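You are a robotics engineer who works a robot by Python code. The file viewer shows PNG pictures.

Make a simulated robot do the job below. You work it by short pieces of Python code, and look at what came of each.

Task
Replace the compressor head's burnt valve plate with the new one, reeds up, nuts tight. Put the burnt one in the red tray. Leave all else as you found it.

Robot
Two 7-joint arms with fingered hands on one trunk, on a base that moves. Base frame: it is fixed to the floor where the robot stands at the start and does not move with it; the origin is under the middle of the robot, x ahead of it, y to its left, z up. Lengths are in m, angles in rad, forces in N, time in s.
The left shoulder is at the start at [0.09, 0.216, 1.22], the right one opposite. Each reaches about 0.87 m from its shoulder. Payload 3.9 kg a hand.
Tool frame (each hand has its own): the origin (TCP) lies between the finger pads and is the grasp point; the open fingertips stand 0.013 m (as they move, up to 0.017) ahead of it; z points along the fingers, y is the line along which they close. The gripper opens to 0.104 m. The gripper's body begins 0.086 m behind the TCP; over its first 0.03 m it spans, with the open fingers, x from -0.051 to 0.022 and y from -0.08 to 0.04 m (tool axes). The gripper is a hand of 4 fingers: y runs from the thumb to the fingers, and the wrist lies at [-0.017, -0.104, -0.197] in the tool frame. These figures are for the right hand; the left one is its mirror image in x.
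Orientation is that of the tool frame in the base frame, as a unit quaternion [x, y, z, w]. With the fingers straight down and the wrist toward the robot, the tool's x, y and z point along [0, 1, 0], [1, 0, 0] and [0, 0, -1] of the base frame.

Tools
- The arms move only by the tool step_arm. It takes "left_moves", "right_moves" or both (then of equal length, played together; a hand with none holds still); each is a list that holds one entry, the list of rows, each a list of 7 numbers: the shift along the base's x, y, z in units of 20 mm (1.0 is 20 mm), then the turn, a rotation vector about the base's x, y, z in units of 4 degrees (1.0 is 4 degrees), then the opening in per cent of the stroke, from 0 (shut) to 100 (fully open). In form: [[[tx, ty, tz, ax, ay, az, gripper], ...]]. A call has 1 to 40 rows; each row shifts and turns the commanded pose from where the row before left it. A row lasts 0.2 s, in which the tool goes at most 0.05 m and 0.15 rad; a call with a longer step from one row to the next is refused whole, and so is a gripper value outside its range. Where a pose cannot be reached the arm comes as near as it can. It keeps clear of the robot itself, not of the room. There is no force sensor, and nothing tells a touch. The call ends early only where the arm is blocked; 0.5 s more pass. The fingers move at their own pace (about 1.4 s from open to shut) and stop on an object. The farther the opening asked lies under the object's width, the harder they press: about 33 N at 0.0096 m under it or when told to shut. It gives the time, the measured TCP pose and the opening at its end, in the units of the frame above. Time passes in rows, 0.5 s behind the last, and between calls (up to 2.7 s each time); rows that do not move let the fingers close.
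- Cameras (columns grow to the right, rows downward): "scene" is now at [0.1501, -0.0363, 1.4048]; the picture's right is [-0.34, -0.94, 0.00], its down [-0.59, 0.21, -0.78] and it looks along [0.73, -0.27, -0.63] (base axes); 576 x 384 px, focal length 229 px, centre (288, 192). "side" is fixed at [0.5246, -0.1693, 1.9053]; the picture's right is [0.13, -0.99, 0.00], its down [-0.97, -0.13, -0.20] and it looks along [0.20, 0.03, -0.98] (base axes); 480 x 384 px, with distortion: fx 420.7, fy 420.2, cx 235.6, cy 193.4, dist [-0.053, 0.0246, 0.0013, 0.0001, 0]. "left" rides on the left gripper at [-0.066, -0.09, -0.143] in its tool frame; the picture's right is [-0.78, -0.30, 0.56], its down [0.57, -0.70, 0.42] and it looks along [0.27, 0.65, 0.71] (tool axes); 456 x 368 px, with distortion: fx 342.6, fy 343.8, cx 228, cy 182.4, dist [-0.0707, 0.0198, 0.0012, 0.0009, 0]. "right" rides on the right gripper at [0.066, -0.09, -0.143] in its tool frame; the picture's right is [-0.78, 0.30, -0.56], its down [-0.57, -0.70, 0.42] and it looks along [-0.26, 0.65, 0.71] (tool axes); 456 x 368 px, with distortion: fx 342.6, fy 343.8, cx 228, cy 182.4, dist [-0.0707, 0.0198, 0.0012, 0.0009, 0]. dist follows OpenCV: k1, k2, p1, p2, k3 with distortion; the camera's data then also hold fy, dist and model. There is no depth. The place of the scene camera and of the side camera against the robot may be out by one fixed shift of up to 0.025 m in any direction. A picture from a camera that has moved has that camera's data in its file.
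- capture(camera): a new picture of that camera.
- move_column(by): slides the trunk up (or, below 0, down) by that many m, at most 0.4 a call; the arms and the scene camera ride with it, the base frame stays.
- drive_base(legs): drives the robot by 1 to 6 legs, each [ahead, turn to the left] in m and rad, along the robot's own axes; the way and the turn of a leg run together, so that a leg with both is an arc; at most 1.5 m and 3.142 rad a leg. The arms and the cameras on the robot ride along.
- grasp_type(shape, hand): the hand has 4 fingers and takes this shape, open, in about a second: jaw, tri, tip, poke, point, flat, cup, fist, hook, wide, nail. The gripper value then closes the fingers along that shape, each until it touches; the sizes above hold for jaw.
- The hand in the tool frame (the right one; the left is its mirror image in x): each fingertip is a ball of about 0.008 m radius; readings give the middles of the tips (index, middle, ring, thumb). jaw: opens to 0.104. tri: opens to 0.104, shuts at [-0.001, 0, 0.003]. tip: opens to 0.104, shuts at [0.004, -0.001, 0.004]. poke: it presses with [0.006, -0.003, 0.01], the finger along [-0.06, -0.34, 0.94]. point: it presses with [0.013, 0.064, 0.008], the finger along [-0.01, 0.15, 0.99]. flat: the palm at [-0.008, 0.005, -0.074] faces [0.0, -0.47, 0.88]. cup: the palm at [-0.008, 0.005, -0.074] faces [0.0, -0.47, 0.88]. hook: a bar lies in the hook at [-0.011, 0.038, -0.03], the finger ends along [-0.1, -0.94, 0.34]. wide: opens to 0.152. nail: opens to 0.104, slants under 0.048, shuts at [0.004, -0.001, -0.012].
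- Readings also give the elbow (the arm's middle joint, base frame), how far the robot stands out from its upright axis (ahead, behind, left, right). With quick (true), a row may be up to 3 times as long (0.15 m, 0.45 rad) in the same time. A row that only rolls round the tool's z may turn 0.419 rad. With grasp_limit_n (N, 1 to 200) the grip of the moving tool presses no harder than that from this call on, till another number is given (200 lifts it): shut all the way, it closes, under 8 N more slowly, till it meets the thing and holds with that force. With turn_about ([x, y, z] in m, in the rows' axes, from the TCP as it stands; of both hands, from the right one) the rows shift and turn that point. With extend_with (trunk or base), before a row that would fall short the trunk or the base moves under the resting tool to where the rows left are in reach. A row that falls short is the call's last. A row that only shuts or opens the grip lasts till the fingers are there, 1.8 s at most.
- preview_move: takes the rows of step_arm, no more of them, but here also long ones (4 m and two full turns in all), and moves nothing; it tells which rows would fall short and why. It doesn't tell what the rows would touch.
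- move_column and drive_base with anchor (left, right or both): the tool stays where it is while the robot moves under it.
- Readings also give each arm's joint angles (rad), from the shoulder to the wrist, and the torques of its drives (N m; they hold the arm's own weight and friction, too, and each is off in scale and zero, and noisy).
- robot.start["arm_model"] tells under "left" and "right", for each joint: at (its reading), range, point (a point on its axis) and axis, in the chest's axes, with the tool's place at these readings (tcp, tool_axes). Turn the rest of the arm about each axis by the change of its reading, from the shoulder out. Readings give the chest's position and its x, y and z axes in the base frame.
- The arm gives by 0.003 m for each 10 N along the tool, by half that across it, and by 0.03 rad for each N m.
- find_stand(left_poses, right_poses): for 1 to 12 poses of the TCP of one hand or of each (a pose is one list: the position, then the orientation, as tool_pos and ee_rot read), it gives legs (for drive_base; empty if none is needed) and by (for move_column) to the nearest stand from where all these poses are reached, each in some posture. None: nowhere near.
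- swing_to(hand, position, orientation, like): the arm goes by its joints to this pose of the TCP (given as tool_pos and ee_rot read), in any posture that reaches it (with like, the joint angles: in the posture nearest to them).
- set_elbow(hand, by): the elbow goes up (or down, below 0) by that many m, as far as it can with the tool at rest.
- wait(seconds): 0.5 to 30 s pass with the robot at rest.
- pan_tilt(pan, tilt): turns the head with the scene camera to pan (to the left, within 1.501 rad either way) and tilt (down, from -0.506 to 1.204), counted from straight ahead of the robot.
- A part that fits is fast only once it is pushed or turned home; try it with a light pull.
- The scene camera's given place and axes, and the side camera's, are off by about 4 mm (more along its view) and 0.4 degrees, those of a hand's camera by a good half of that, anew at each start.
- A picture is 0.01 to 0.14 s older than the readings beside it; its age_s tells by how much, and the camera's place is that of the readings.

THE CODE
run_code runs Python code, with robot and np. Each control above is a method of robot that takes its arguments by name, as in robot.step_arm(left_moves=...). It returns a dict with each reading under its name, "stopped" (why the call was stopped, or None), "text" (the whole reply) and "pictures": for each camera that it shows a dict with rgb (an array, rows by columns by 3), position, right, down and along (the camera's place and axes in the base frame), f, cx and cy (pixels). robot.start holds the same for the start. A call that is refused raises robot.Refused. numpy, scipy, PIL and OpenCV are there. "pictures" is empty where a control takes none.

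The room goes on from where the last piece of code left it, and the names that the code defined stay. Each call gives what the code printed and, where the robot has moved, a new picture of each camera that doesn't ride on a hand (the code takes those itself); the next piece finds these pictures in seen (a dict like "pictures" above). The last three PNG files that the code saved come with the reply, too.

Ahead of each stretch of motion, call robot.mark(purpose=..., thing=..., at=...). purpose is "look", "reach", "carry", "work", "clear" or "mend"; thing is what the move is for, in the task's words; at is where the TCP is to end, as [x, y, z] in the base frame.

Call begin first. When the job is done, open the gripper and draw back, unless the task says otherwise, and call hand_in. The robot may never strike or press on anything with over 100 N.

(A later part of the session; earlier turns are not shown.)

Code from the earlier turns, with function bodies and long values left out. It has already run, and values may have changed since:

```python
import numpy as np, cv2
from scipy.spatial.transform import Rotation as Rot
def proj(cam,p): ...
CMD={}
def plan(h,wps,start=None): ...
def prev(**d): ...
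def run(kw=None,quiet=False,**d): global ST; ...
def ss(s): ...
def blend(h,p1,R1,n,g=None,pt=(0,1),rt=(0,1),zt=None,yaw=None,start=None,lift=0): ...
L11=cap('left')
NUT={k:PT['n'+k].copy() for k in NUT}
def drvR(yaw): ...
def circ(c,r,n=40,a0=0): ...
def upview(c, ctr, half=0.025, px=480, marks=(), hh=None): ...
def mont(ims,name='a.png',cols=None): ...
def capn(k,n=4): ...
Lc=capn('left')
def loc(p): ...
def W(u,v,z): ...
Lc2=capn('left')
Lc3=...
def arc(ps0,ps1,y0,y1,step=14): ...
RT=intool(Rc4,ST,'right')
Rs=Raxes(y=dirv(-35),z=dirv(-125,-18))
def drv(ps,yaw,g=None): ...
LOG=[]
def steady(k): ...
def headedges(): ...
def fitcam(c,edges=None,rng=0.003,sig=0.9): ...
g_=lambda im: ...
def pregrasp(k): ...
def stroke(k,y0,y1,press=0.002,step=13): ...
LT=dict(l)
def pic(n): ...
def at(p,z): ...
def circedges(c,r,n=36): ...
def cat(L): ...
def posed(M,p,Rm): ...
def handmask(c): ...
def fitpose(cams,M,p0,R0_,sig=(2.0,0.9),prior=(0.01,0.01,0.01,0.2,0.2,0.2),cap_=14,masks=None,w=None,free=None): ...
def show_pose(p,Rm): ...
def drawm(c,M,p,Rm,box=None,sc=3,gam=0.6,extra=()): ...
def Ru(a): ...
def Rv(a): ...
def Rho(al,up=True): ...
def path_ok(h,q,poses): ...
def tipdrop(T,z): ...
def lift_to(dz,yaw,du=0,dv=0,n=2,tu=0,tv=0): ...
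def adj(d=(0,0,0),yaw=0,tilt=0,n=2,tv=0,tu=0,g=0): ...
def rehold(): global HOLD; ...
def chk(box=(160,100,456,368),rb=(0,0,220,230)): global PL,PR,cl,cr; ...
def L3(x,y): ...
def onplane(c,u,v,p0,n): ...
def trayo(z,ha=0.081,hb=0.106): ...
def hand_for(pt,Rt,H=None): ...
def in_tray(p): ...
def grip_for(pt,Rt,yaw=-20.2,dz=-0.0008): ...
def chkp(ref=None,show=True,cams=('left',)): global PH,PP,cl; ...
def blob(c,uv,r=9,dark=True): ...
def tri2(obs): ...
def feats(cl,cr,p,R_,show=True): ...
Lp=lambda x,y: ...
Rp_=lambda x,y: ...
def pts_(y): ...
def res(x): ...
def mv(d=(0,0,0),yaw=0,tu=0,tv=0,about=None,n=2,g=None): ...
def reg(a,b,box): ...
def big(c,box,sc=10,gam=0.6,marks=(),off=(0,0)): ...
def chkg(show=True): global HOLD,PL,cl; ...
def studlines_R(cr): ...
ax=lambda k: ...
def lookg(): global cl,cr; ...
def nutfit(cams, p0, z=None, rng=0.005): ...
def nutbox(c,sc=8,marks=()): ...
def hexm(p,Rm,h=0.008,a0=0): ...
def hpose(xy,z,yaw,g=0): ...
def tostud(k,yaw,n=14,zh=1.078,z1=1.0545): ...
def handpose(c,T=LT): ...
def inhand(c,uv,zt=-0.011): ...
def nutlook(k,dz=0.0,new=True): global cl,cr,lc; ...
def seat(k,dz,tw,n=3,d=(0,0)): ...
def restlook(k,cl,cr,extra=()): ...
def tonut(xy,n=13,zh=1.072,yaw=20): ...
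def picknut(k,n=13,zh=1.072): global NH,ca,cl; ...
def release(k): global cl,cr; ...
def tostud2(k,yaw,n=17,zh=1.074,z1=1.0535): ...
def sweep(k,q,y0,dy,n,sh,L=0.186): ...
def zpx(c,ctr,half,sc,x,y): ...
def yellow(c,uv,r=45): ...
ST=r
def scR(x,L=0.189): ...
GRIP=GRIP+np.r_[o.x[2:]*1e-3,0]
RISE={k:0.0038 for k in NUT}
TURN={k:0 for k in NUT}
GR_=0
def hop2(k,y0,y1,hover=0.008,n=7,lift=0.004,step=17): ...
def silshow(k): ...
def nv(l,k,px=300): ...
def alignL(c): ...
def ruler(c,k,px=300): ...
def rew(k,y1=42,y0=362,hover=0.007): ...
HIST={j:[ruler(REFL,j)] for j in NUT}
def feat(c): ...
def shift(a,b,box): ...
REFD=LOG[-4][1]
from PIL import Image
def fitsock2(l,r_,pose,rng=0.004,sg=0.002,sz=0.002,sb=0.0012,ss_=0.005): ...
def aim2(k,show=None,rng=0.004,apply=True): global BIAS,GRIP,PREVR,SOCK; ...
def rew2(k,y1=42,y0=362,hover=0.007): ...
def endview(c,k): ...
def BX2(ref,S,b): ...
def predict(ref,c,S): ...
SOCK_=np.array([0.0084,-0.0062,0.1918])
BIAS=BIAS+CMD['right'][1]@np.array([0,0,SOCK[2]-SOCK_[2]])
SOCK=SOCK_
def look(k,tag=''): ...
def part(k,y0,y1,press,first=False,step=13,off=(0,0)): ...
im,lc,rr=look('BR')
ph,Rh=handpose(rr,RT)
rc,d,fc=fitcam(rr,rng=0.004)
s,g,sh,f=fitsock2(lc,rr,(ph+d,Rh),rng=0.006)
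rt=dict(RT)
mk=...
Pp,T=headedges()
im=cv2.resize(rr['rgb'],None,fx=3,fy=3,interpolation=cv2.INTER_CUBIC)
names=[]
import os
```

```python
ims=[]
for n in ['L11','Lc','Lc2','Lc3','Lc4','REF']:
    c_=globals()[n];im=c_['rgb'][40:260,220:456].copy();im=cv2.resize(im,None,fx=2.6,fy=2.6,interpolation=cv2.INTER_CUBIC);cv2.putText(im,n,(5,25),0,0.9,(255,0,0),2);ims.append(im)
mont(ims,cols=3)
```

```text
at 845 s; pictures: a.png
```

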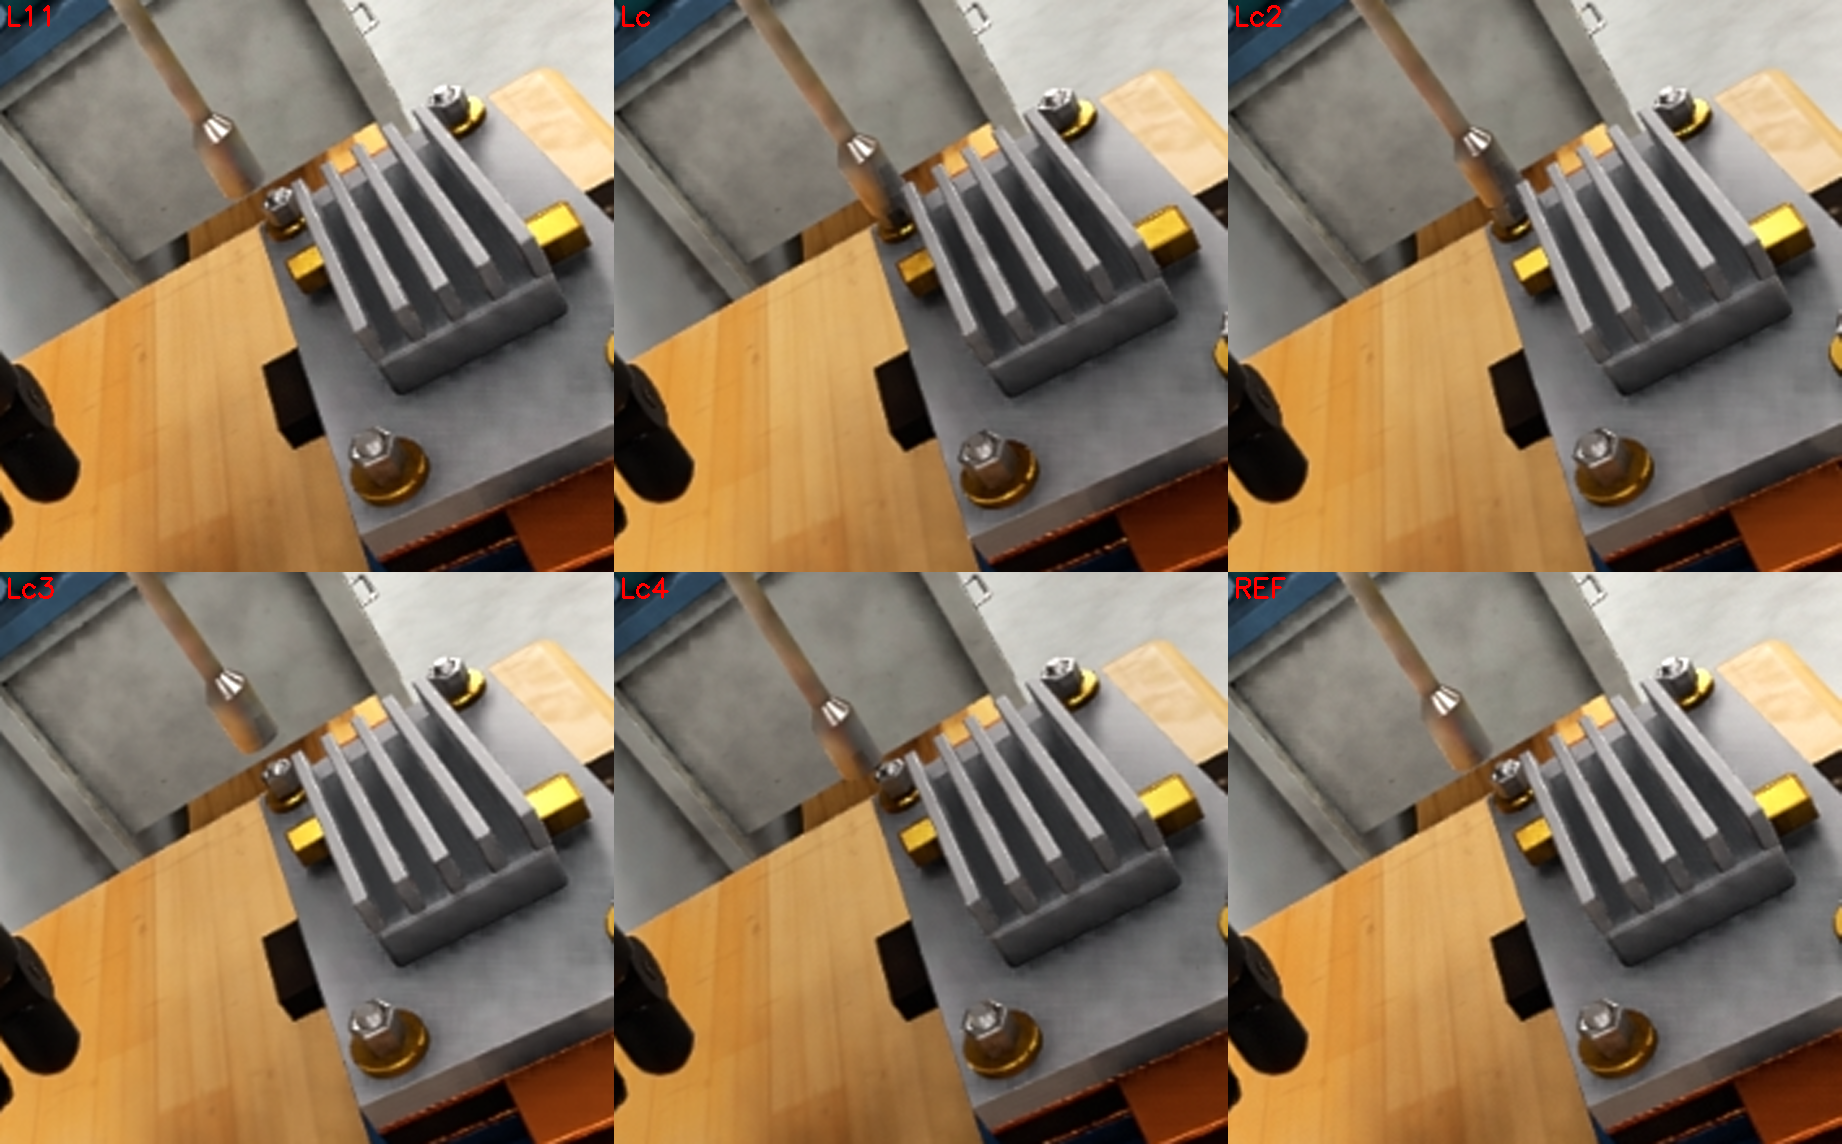

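```python
def dW(du,dv): return W(du,dv,0)-W(0,0,0)
def rebase(k,S,uv):
    # take S as the socket in the hand and uv as its measured offset from the nut; keep the commanded depth
    global SOCK,BIAS
    z=(CMD['right'][0]+CMD['right'][1]@SOCK+BIAS)[2];SOCK=np.array(S);ps=NUT[k]+dW(*uv);ps[2]=z
    BIAS=ps-CMD['right'][0]-CMD['right'][1]@SOCK;print('bias',np.round(BIAS*1e3,1))
rebase('BR',[0.0128,-0.0066,0.1918],(0.003,-0.0012))
def part2(k,y0,y1,press,step=13):
    top=NUT[k]+[0,0,RISE[k]-press];ps0=CMD['right'][0]+CMD['right'][1]@SOCK+BIAS;R0=CMD['right'][1];E=Rot.from_matrix(drvR(y0).T@R0).as_rotvec()
    n=int(np.ceil(abs(y1-y0)/step))+2;w=np.r_[0.4,0.75,np.ones(n-4),0.75,0.4];s=np.cumsum(w)/w.sum();pr=[]
    for i,a in enumerate(s):
        b=min(1,(i+1)/4);Rm=drvR(y0+(y1-y0)*a)@Rot.from_rotvec(E*(1-b)).as_matrix();pr.append((ps0+(top-ps0)*b-Rm@SOCK-BIAS,Rm,GR_))
    r=run(right=pr,quiet=True);TURN[k]+=y1-y0
    if r['stopped']: print(r['stopped'])
    return r
try: part2('BR',262,152,0.004,step=8)
except robot.Refused as e: print(e)
im,lc,rr=look('BR');mont(im)
```

```text
bias [ 1.8 -5.9 -9.9]
 socket by hand pose [ 0.2  0.5 -3.9] fit 14 20 rot err [-0.25  0.03  0.23] tau [21.71, 6.1, 4.85, -3.55, 1.15, 0.49, 0.08] w 0.0192
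at 849 s; pictures: scene, side, a.png
```

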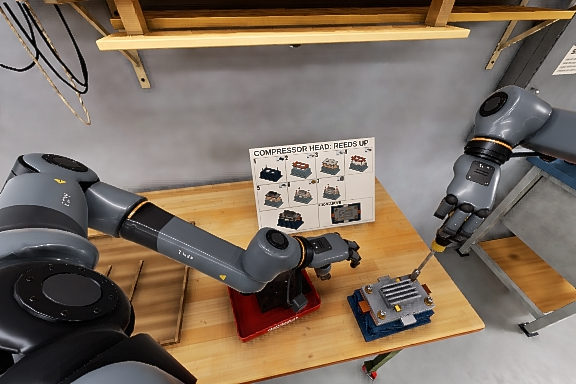

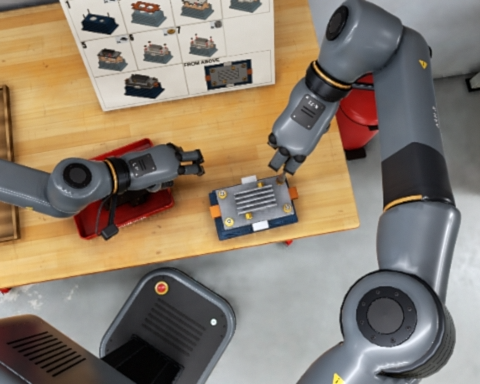

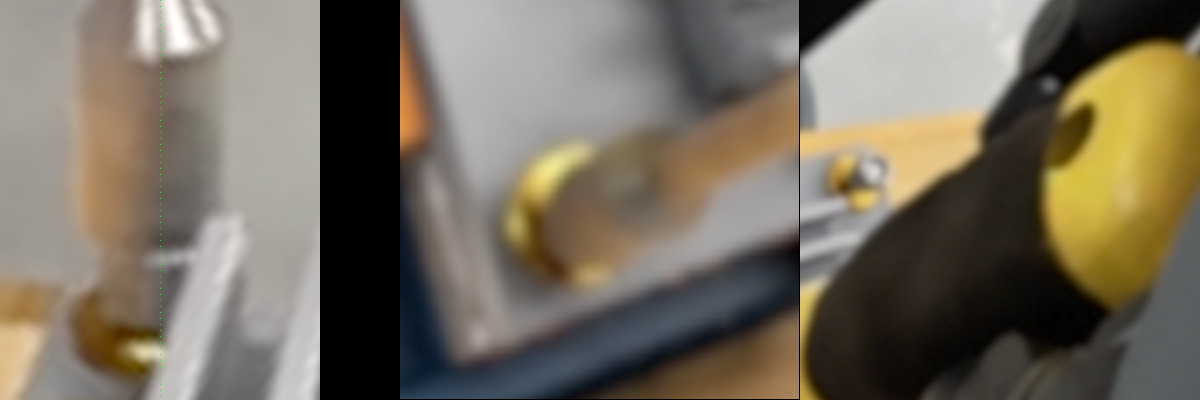

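```python
def uv_(c,k,px=300,lab=''):
    c2,d,f=fitcam(c,rng=0.004,sig=0.8);im=g_(upview(c2,NUT[k]+[0,0,-0.004],half=0.012,px=px,hh=0.013,marks=[circ(NUT[k]-[0,0,0.0091],0.009)]))
    w=NUT[k]-c['position'];print(lab,'el',round(np.degrees(np.arctan2(-w[2],np.linalg.norm(w[:2]))),1),'dist',round(np.linalg.norm(w),3),np.round(d*1e3,1),round(f))
    im2=g_(upview(c2,NUT[k]+[0,0,-0.004],half=0.012,px=px,hh=0.013,marks=[circ(NUT[k],0.0055)]))
    return np.vstack([g_(upview(c2,NUT[k]+[0,0,-0.004],half=0.012,px=px,hh=0.013)),np.maximum(im,im2)])
mont([uv_(c_,'BR',lab=n) for n,c_ in (('L11',L11),('Lc3',Lc3),('h3',LOG[-2][0]),('h4',LOG[-1][0]),('now',lc))])
```

```text
L11 el 28.3 dist 0.313 [-2.2 -0.5  0. ] 19
Lc3 el 28.3 dist 0.316 [0.8 0.9 0. ] 20
h3 el 25.7 dist 0.349 [0. 0. 0.] 19
h4 el 25.8 dist 0.351 [ 0. -0.  0.] 20
now el 25.8 dist 0.351 [0. 0. 0.] 20
at 849 s; pictures: a.png
```

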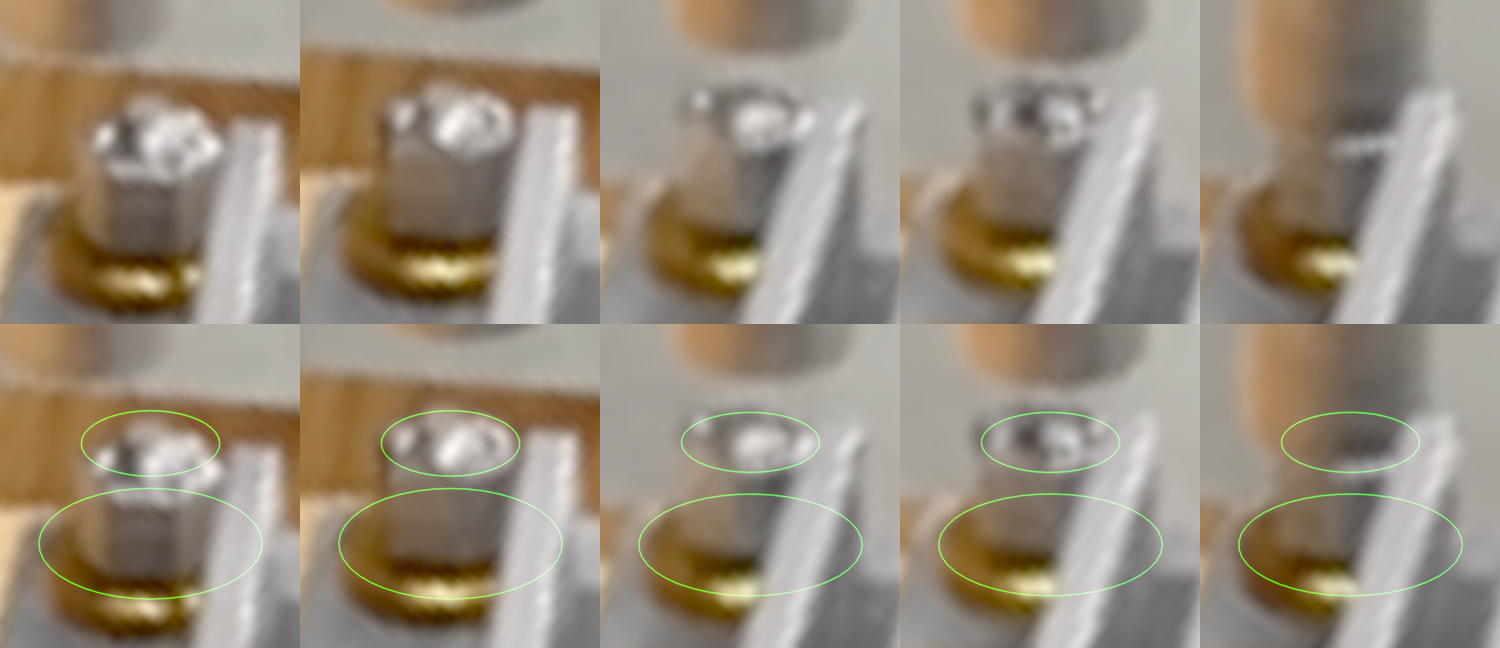

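```python
def uv2(c,k,px=360,lab=''):
    c2,d,f=fitcam(c,rng=0.004,sig=0.8);im=g_(upview(c2,NUT[k]+[0,0,0.006],half=0.014,px=px,hh=0.024));cv2.putText(im,lab,(5,25),0,0.8,(255,0,0),2);return im
mont([uv2(c_,'BR',lab=n) for n,c_ in (('L11',L11),('Lc',Lc),('Lc2',Lc2),('Lc3',Lc3),('now',lc))])
```

```text
at 849 s; pictures: a.png
```

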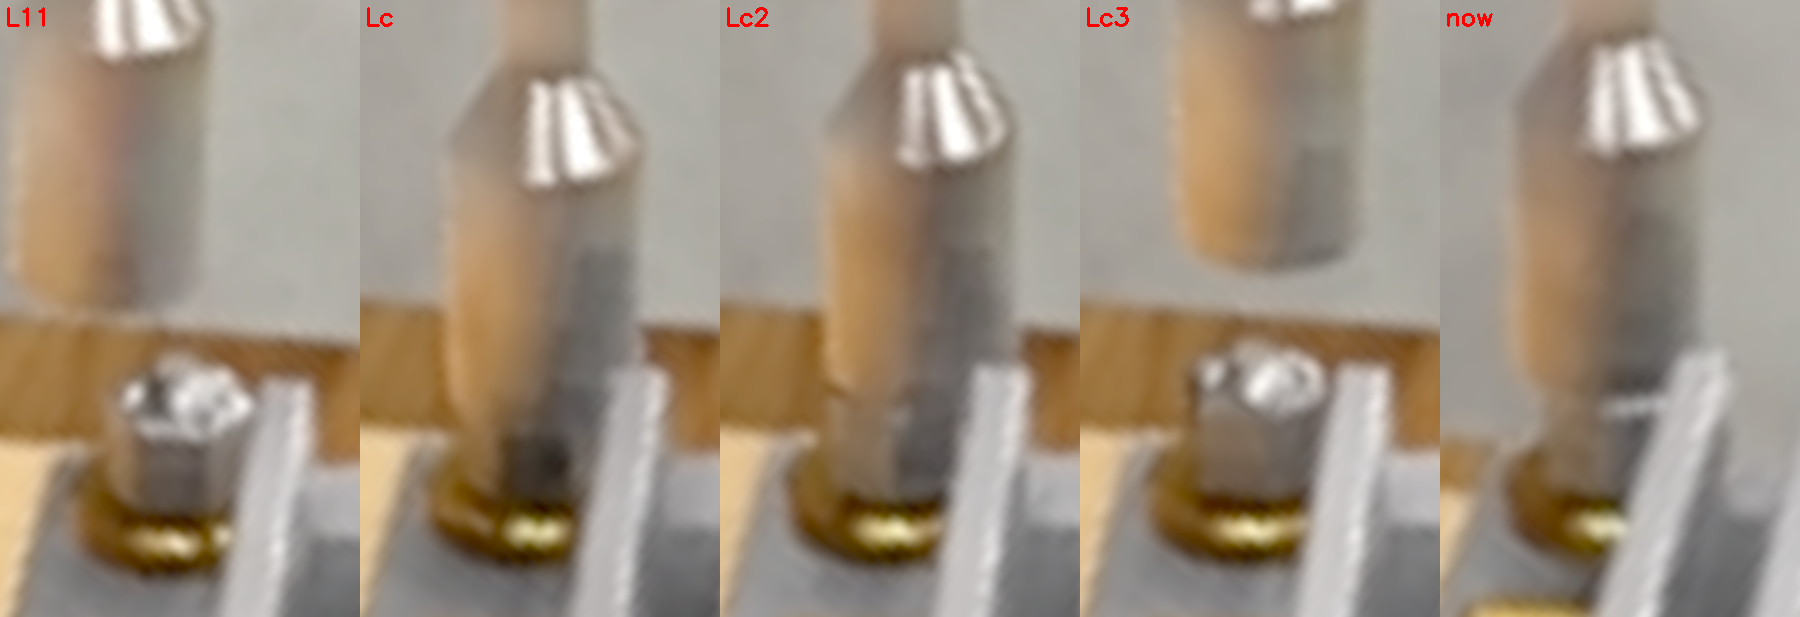

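View /tmp

```text
4.0K	/tmp
```

```python
sv=(SOCK.copy(),GRIP.copy(),BIAS.copy())
SOCK=np.array([0.0150,-0.008,0.189])
sh_=[];lc=aim2('BR',sh_,apply=False);mont(sh_)
SOCK,GRIP,BIAS=sv
```

```text
sock [ 15.5 -10.7 188.5] grip [1.1 2.6] sh [ 0.4 -0. ] -30.6 fix r [1.  0.3] 14 l [0.7 0.4] 20 bias [  1.9  -5.2 -10.3] tips [ 20.   17.  -19.3] 0.0192 off [ 1.  -4.6 -0.9]  cap/collar [array([ 2.3, -0.4]), array([-1. , -0.1])]
at 849 s; pictures: a.png
```

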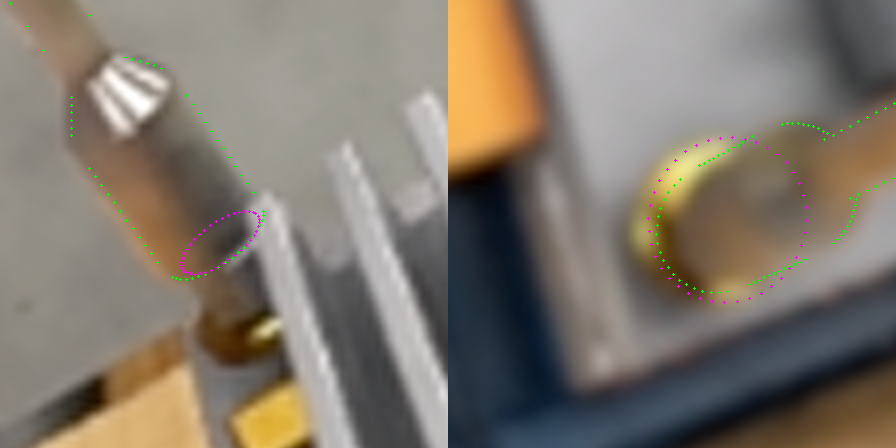

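```python
rebase('BR',[0.0142,-0.0095,0.1918],(0.001,-0.0018))
try: part2('BR',152,42,0.0035,step=8)
except robot.Refused as e: print(e)
im,lc,rr=look('BR');mont(im+[uv2(lc,'BR',px=240)])
```

```text
bias [ 1.4 -4.6 -9.7]
 socket by hand pose [ 1.  -0.1 -3.6] fit 19 20 rot err [-0.07 -0.03  0.44] tau [17.05, 2.09, 6.31, -3.42, 0.77, -0.56, 0.09] w 0.0191
at 852 s; pictures: scene, side, a.png
```

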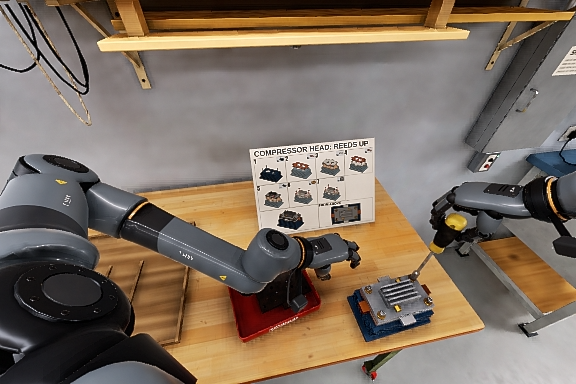

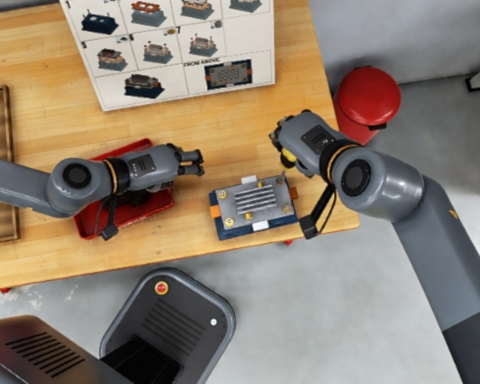

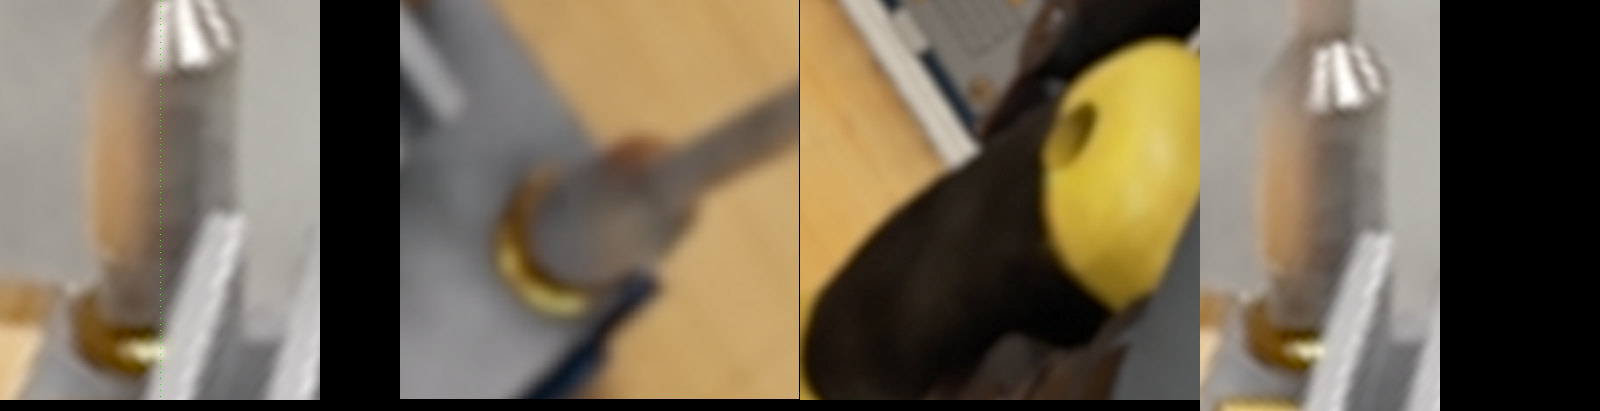

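```python
def hopto(k0,k,y1=42,y0=362,lift=0.02,hover=0.008,n=7):
    top=NUT[k0]+[0,0,RISE[k0]];pre=[drv(top+[0,0,z],y1) for z in (0.002,0.008)]
    sv=list(CMD['right']);CMD['right']=list(pre[-1]);pr=hop2(k,y1,y0,hover=hover,n=n,lift=lift,step=18);CMD['right']=sv
    return pre+pr
pr=hopto('BR','FL')
print(len(pr))
prev(right=pr)
```

```text
25
every row is in reach
right fingertips at the last pose, as now bent (base frame): [[0.653, -0.136, 1.243], [0.65, -0.156, 1.245], [0.626, -0.171, 1.312], [0.613, -0.147, 1.243]]
at 852 s; pictures: scene, side
```

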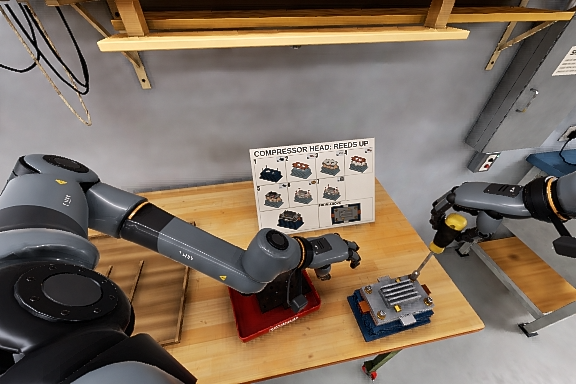

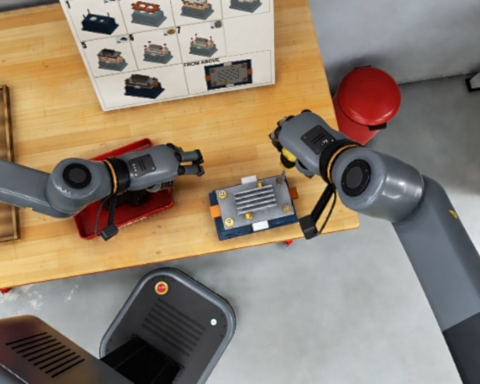

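```python
robot.mark(purpose='reach',thing='front left nut',at=[float(x) for x in pr[-1][0]])
r=run(right=pr,quiet=True);print(r['stopped'])
sh_=[];lc=aim2('FL',sh_,rng=0.007);HIST['FL'].append(ruler(lc,'FL'));HIST['BR'].append(ruler(lc,'BR'))
mont(sh_+[uv_(lc,'BR')[:324],uv_(lc,'FL')[:324]])
```

```text
None
sock [  9.6  -7.2 191.7] grip [1.3 1.4] sh [-0.3 -0.4] -27.5 fix r [-0.9 -0.4] 14 l [0.7 0.2] 19 bias [  2.8  -5.2 -10.2] tips [ 20.   15.2 -19.5] 0.019 off [ 1.8 -6.1 11.9]  cap/collar [array([-0.3, -3.4]), array([-2.1, -0.5])]
 el 25.8 dist 0.351 [0. 0. 0.] 19
 el 38.9 dist 0.243 [0. 0. 0.] 19
at 858 s; pictures: scene, side, a.png
```

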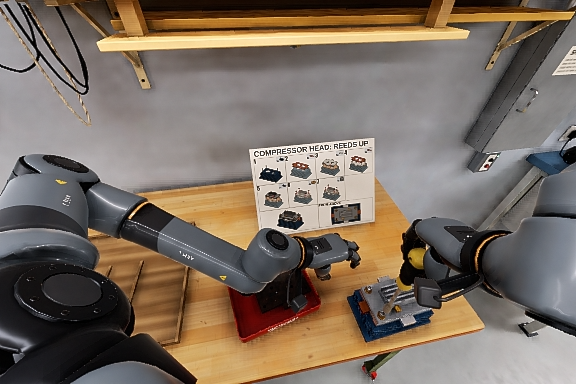

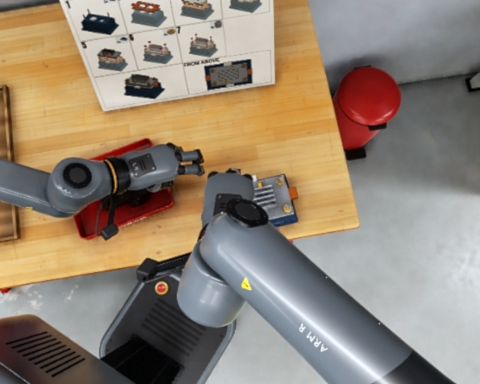

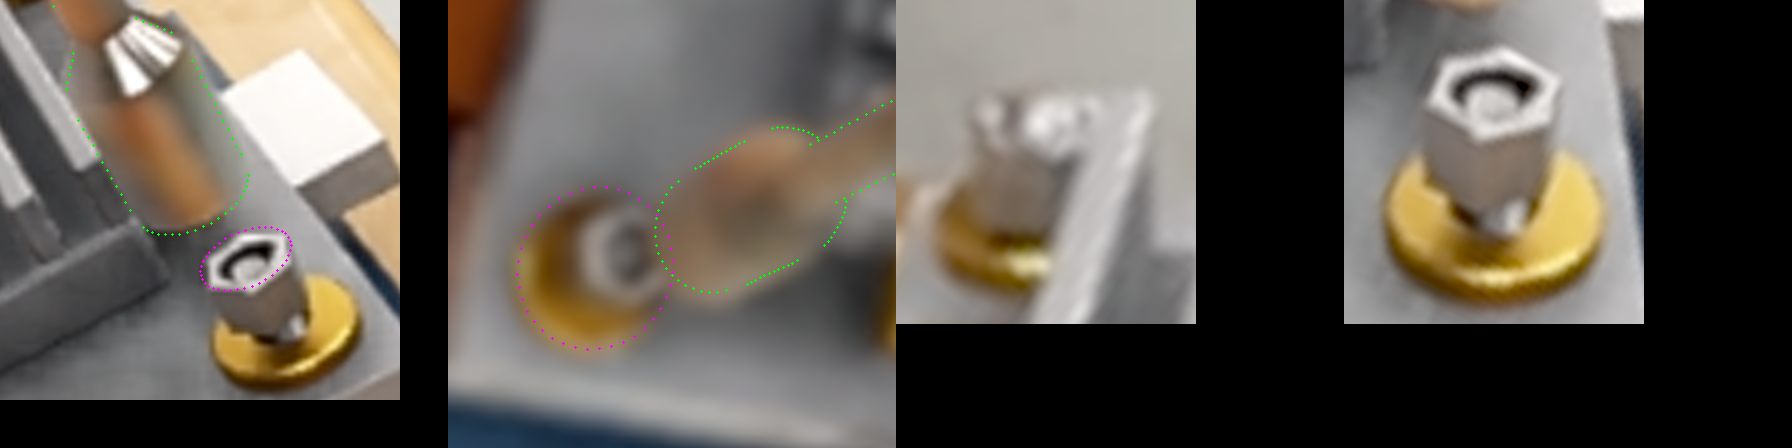

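```python
FLH=[lc]
robot.mark(purpose='work',thing='front left nut',at=[float(x) for x in drv(NUT['FL'],42)[0]])
c=stroke('FL',362,42,press=0.003)
im,lc,rr=look('FL');mont(im)
```

```text
end err [-1.   1.6  1.6] tau [14.44, 0.6, 5.55, -3.46, 1.07, -0.92, 0.09] tips y [ 20.7  14.6 -19.5] 0.019 None
 socket by hand pose [1.4 1.7 0.1] fit 17 19 rot err [ 0.09 -0.24  0.57] tau [14.44, 0.6, 5.55, -3.46, 1.07, -0.92, 0.09] w 0.019
at 864 s; pictures: scene, side, a.png
```

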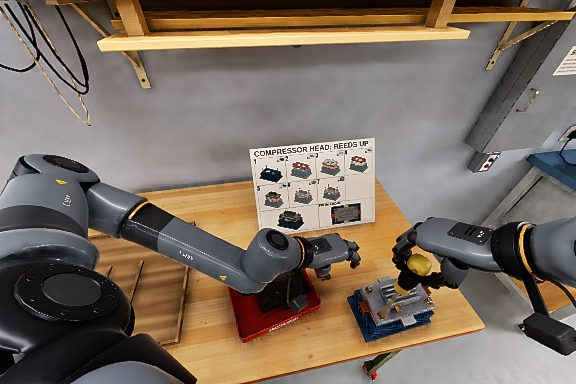

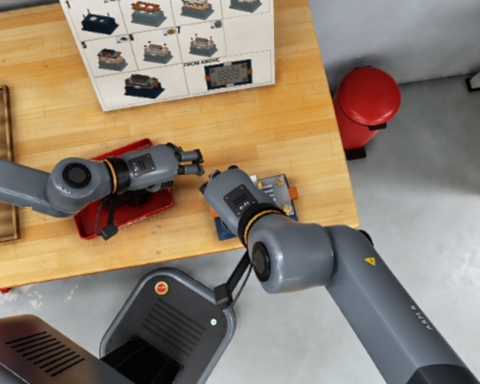

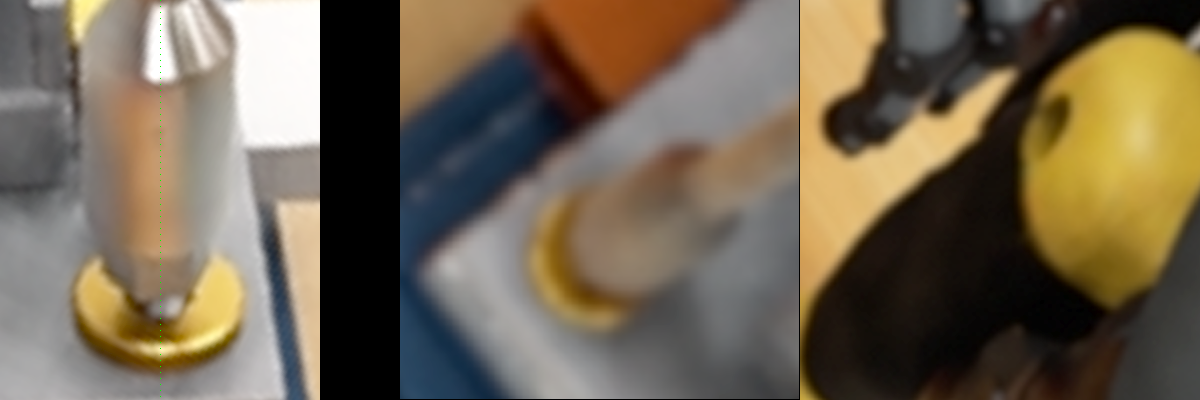

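```python
sh_=rew2('FL');lc=LOG[-1][0];FLH.append(lc)
mont(sh_+[big(LOG[-1][1],(160,165,272,277),sc=4,gam=0.8),big(REFD,(160,165,272,277),sc=4,gam=0.8)],'a.png');mont([uv_(c_,'FL') for c_ in [L11]+FLH],'b.png')
print(ST['right_fingertips'])
```

```text
sock [  9.   -7.7 191.6] grip [1.8 2.2] sh [-1.1  0. ] -28.8 fix r [-0.2  1.5] 13 l [0.8 0.4] 18 bias [ 2.5 -6.3 -9.8] tips [ 20.7  13.8 -18.7] 0.0184 off [-1.3 -1.3 10.4]  cap/collar [array([-2.4, -0.8]), array([-1.1, -0.5])]
 el 43.9 dist 0.214 [-2.2 -0.5  0. ] 19
 el 38.9 dist 0.243 [0. 0. 0.] 19
 el 38.9 dist 0.243 [-0.  0.  0.] 18
[[0.0091, 0.0207, 0.0036], [-0.0109, 0.0138, 0.0031], [-0.0298, -0.0034, -0.0635], [0.0005, -0.0187, 0.0023]]
at 869 s; pictures: scene, side, a.png, b.png
```

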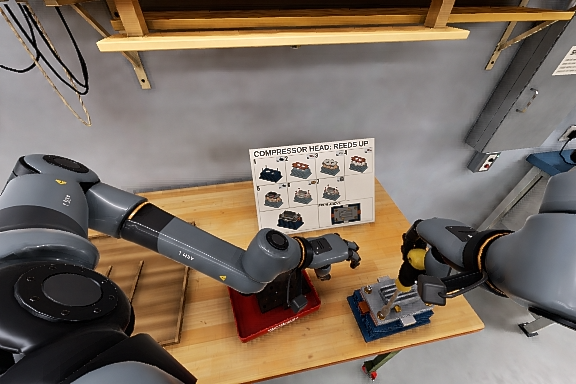

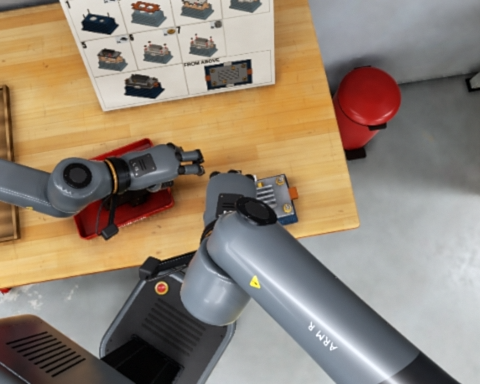

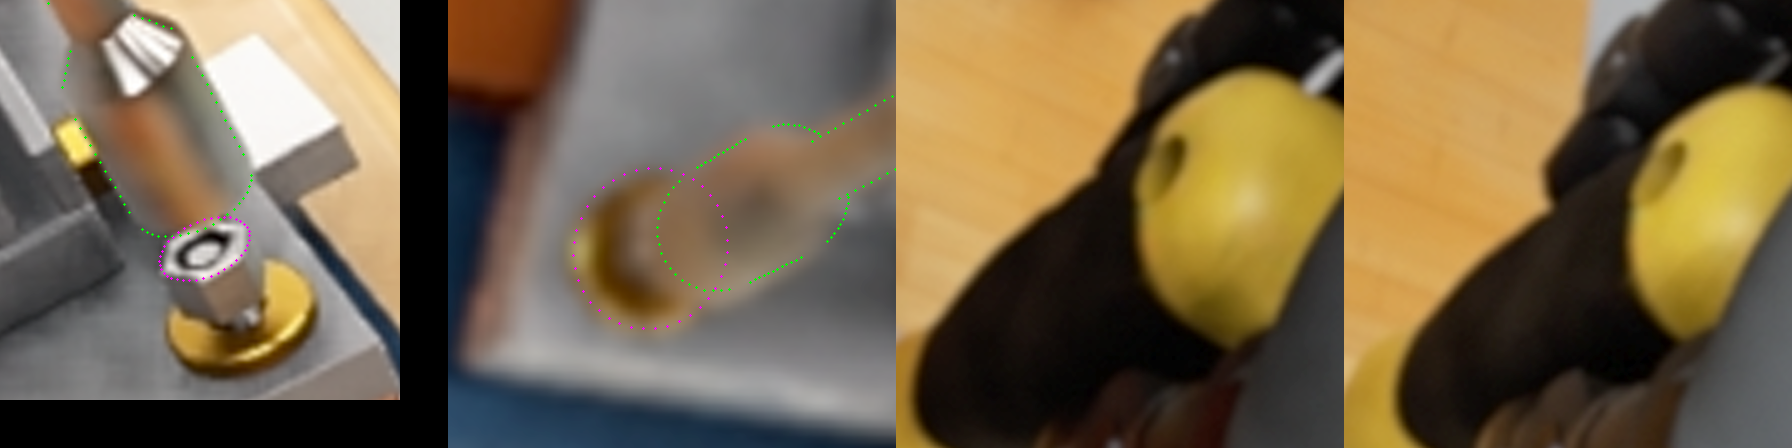

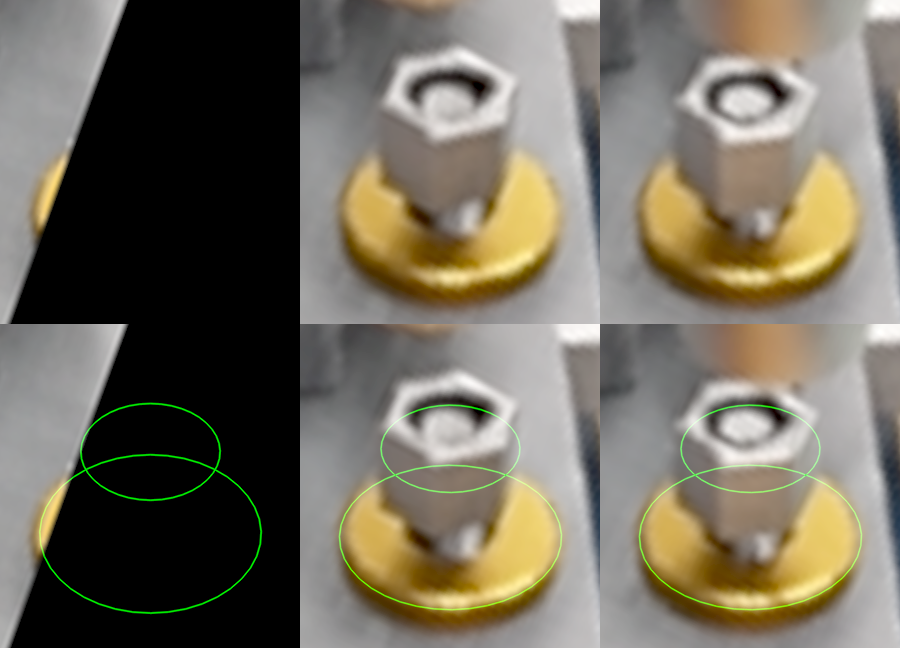

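```python
print(np.round(Rs,3),steady('FL'),pregrasp('FL'))
print(np.degrees(Rot.from_matrix(Rs@CMD['left'][1].T).magnitude()))
print(ST['text'])
```

```text
[[ 0.177  0.819 -0.546]
 [ 0.253 -0.574 -0.779]
 [-0.951 -0.    -0.309]] [ 0.6353 -0.1445  1.1183] [ 0.6626 -0.1056  1.1388]
73.62468029853135
clock: 869.2
left_tool_pos: [0.7083, -0.0454, 1.0887]
left_ee_rot: [0.949, 0.265, 0.046, 0.166]
left_width: 0.0502
left_shape: tri
left_fingertips: [[-0.0103, 0.0322, 0.0047], [0.011, 0.0325, 0.0039], [0.0299, -0.0072, -0.0535], [0.0001, -0.0335, 0.0033]]
left_joint angles: [0.602, 1.389, -1.401, 2.342, -0.365, -0.581, 1.566]
left_joint torques: [5.91, 5.41, 3.28, 5.37, -0.52, -0.05, -0.03]
left_elbow: [0.6315, 0.4271, 1.3581]
right_tool_pos: [0.631, -0.1455, 1.2441]
right_ee_rot: [0.692, 0.722, -0.001, 0.034]
right_width: 0.0184
right_shape: tri
right_fingertips: [[0.0091, 0.0207, 0.0036], [-0.0109, 0.0138, 0.0031], [-0.0298, -0.0034, -0.0635], [0.0005, -0.0187, 0.0023]]
right_joint angles: [2.086, 1.225, -1.806, 2.32, -1.873, 0.883, -1.923]
right_joint torques: [13.32, 3.15, 6.08, -4.16, -0.05, -0.6, 0.16]
right_elbow: [0.3415, -0.4108, 1.5855]
right joints allow a turn about the tool's z of: [5.76, -0.524]
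trunk travel left (down, up): [-0.858, 0.082]
robot x, y, heading: [0.2676, 0.0583, -0.429]
stands out: [0.499, 0.241, 0.562, 0.467]
chest position: [0.2658, 0.0547, 1.4053]
chest axes: [[0.9087, -0.4173, -0.0003], [0.4173, 0.9087, 0.0002], [0.0002, -0.0004, 1.0]]
head pan, tilt: [0.548, 0.749]
at 869 s; pictures: none, as the robot has not moved
```

```python
def hc(r=None):
    ft=np.array((r or ST)['right_fingertips'])[[0,1,3],:2];A=2*(ft[1:]-ft[0]);b=(ft[1:]**2).sum(1)-(ft[0]**2).sum();c=np.linalg.solve(A,b);return c,np.linalg.norm(ft[0]-c)
print(hc())
lc=LOG[-1][0];pl,Rl_=handpose(lc,LT);print(pl,np.degrees(Rot.from_matrix(Rl_@CMD['left'][1].T).as_rotvec()))
VIEW=(pl.copy(),CMD['left'][1].copy());CMD['left'][0]=pl.copy()
GRIP=np.array([0.0035,0.0014,0.004])
sh_=[];lc=aim2('FL',sh_);mont(sh_)
k='FL';top=NUT[k]+[0,0,RISE[k]]
def lpath(k,g=40):
    a=blend('left',pregrasp(k),Rs,11,g=g,zt=(0,0.7));out=[]
    n=15
    p0,Ra,_=CMD['left'];rv=Rot.from_matrix(Rs@Ra.T).as_rotvec()
    for i in range(1,n+1):
        s=i/n;a=ss(s/0.75);b=ss((s-0.55)/0.45);c=ss(s/0.55)
        out.append((p0+(pregrasp(k)-p0)*[a,a,c]+(steady(k)-pregrasp(k))*b,Rot.from_rotvec(rv*(0.5*a+0.5*min(1,s/0.75))).as_matrix()@Ra,g))
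    return out
pl_=lpath(k)
pr_=[tuple(CMD['right'])]*1+plan('right',[dict(p=drv(top+[0,0,0.004],362)[0],R=drvR(362),g=0,about=SOCK,n=2)])+[drv(top+[0,0,z],362) for z in (0.001,-0.001)]
print(len(pr_));q,w,j=path_ok('left',np.array(ST['left_joint angles']),pl_);print(np.round(q,2),w,j)
_=prev(left=pl_,right=pr_)
```

```text
(array([0.0047, 0.001 ]), np.float64(0.02016409602700258))
[ 0.7081 -0.0449  1.0892] [0.0436 0.0456 0.1467]
sock [  8.3  -8.  192.1] grip [3.7 2. ] sh [-0.8 -0.2] -29.1 fix r [-0.2  1.5] 13 l [0.8 0.4] 18 bias [ 2.6 -6.2 -9.8] tips [ 20.7  13.8 -18.7] 0.0184 off [-1.7 -1.8 10. ]  cap/collar [array([-0.1,  0.1]), array([ 0.1, -0. ])]
5
[ 0.18  0.97 -0.99  2.17  0.32 -0.07  1.7 ] 3.993172022698719e-05 0.08009671412313257
every row is in reach
left fingertips at the last pose, as now bent (base frame): [[0.657, -0.17, 1.126], [0.661, -0.165, 1.106], [0.664, -0.092, 1.106], [0.605, -0.128, 1.117]]
right fingertips at the last pose, as now bent (base frame): [[0.653, -0.138, 1.234], [0.647, -0.158, 1.235], [0.626, -0.176, 1.302], [0.613, -0.148, 1.233]]
at 869 s; pictures: scene, side, a.png
```

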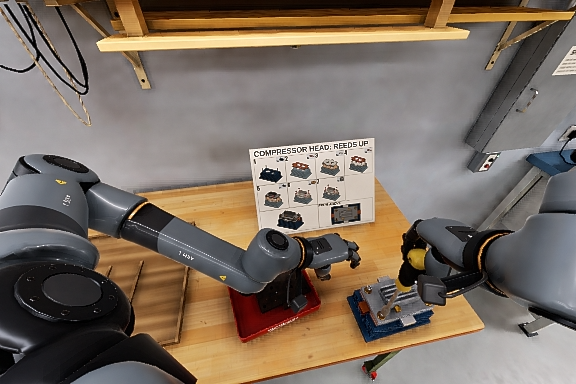

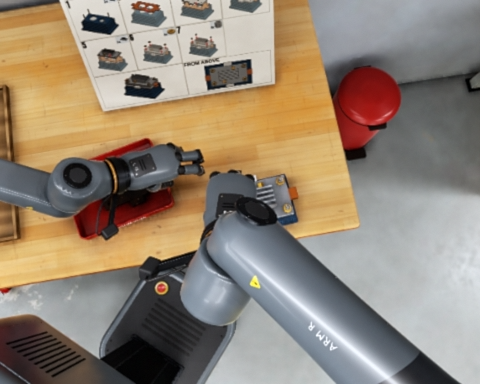

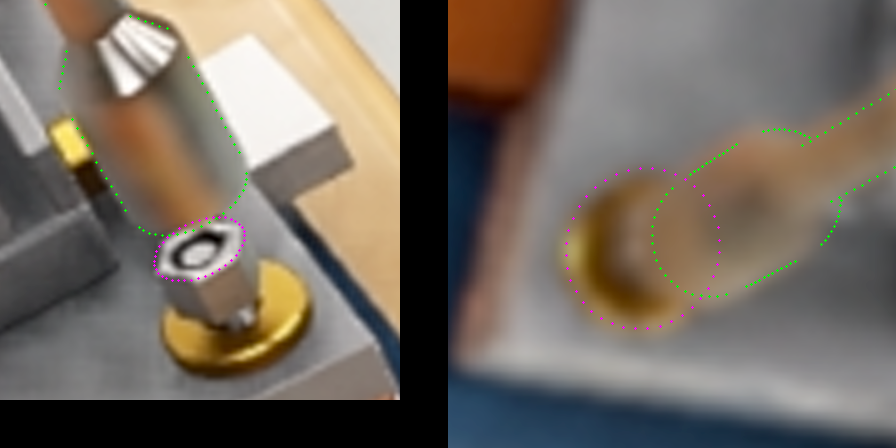

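```python
tp=np.array([[-0.0103,0.029,0.0047],[0.011,0.029,0.0039],[0.0299,-0.0072,-0.0535],[0.0001,-0.029,0.0033]])
dm=[(round(min(np.linalg.norm((p+Rm@t-NUT[k])[:2]) for t in tp),3),round(min((p+Rm@t)[2] for t in tp),3)) for p,Rm,g in pl_];print(dm)
assert min(a for a,b in dm)>0.018
robot.mark(purpose='mend',thing='nut driver',at=[float(x) for x in pl_[-1][0]])
r=run(left=pl_,right=pr_,quiet=True);print(r['stopped'],r['left_tool_pos'],r['left_fingertips'],r['right_fingertips'])
l=capn('left',3);r_=capn('right',3)
pl,Rl_=handpose(l,LT);print(pl-CMD['left'][0])
ax=np.array([[NUT[k][0],NUT[k][1],z] for z in np.linspace(1.045,1.2,30)])
a=cv2.resize(l['rgb'],None,fx=2,fy=2,interpolation=cv2.INTER_CUBIC);b=cv2.resize(r_['rgb'],None,fx=2,fy=2,interpolation=cv2.INTER_CUBIC)
for q in proj(l,ax): cv2.circle(a,(int(q[0]*2),int(q[1]*2)),1,(0,255,0),-1)
for q in proj(r_,ax): cv2.circle(b,(int(q[0]*2),int(q[1]*2)),1,(0,255,0),-1)
for im,c_ in ((a,l),(b,r_)):
    for q in proj(c_,pl+np.array(r['left_fingertips'])@Rl_.T): cv2.circle(im,(int(q[0]*2),int(q[1]*2)),3,(255,0,255),-1)
mont([a,b])
```

```text
[(np.float64(0.103), np.float64(1.08)), (np.float64(0.099), np.float64(1.086)), (np.float64(0.094), np.float64(1.093)), (np.float64(0.087), np.float64(1.102)), (np.float64(0.081), np.float64(1.111)), (np.float64(0.074), np.float64(1.119)), (np.float64(0.067), np.float64(1.127)), (np.float64(0.061), np.float64(1.131)), (np.float64(0.054), np.float64(1.129)), (np.float64(0.045), np.float64(1.124)), (np.float64(0.037), np.float64(1.12)), (np.float64(0.032), np.float64(1.115)), (np.float64(0.029), np.float64(1.111)), (np.float64(0.029), np.float64(1.108)), (np.float64(0.029), np.float64(1.106))]
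None [0.6344, -0.1457, 1.1175] [[-0.0084, 0.028, 0.0036], [0.0109, 0.029, 0.0025], [0.0303, -0.0082, -0.0541], [0.0005, -0.0299, 0.0032]] [[0.0091, 0.0207, 0.0036], [-0.0109, 0.0138, 0.0031], [-0.0298, -0.0034, -0.0635], [0.0005, -0.0187, 0.0023]]
[0.0002 0.0001 0.0001]
at 873 s; pictures: scene, side, a.png
```

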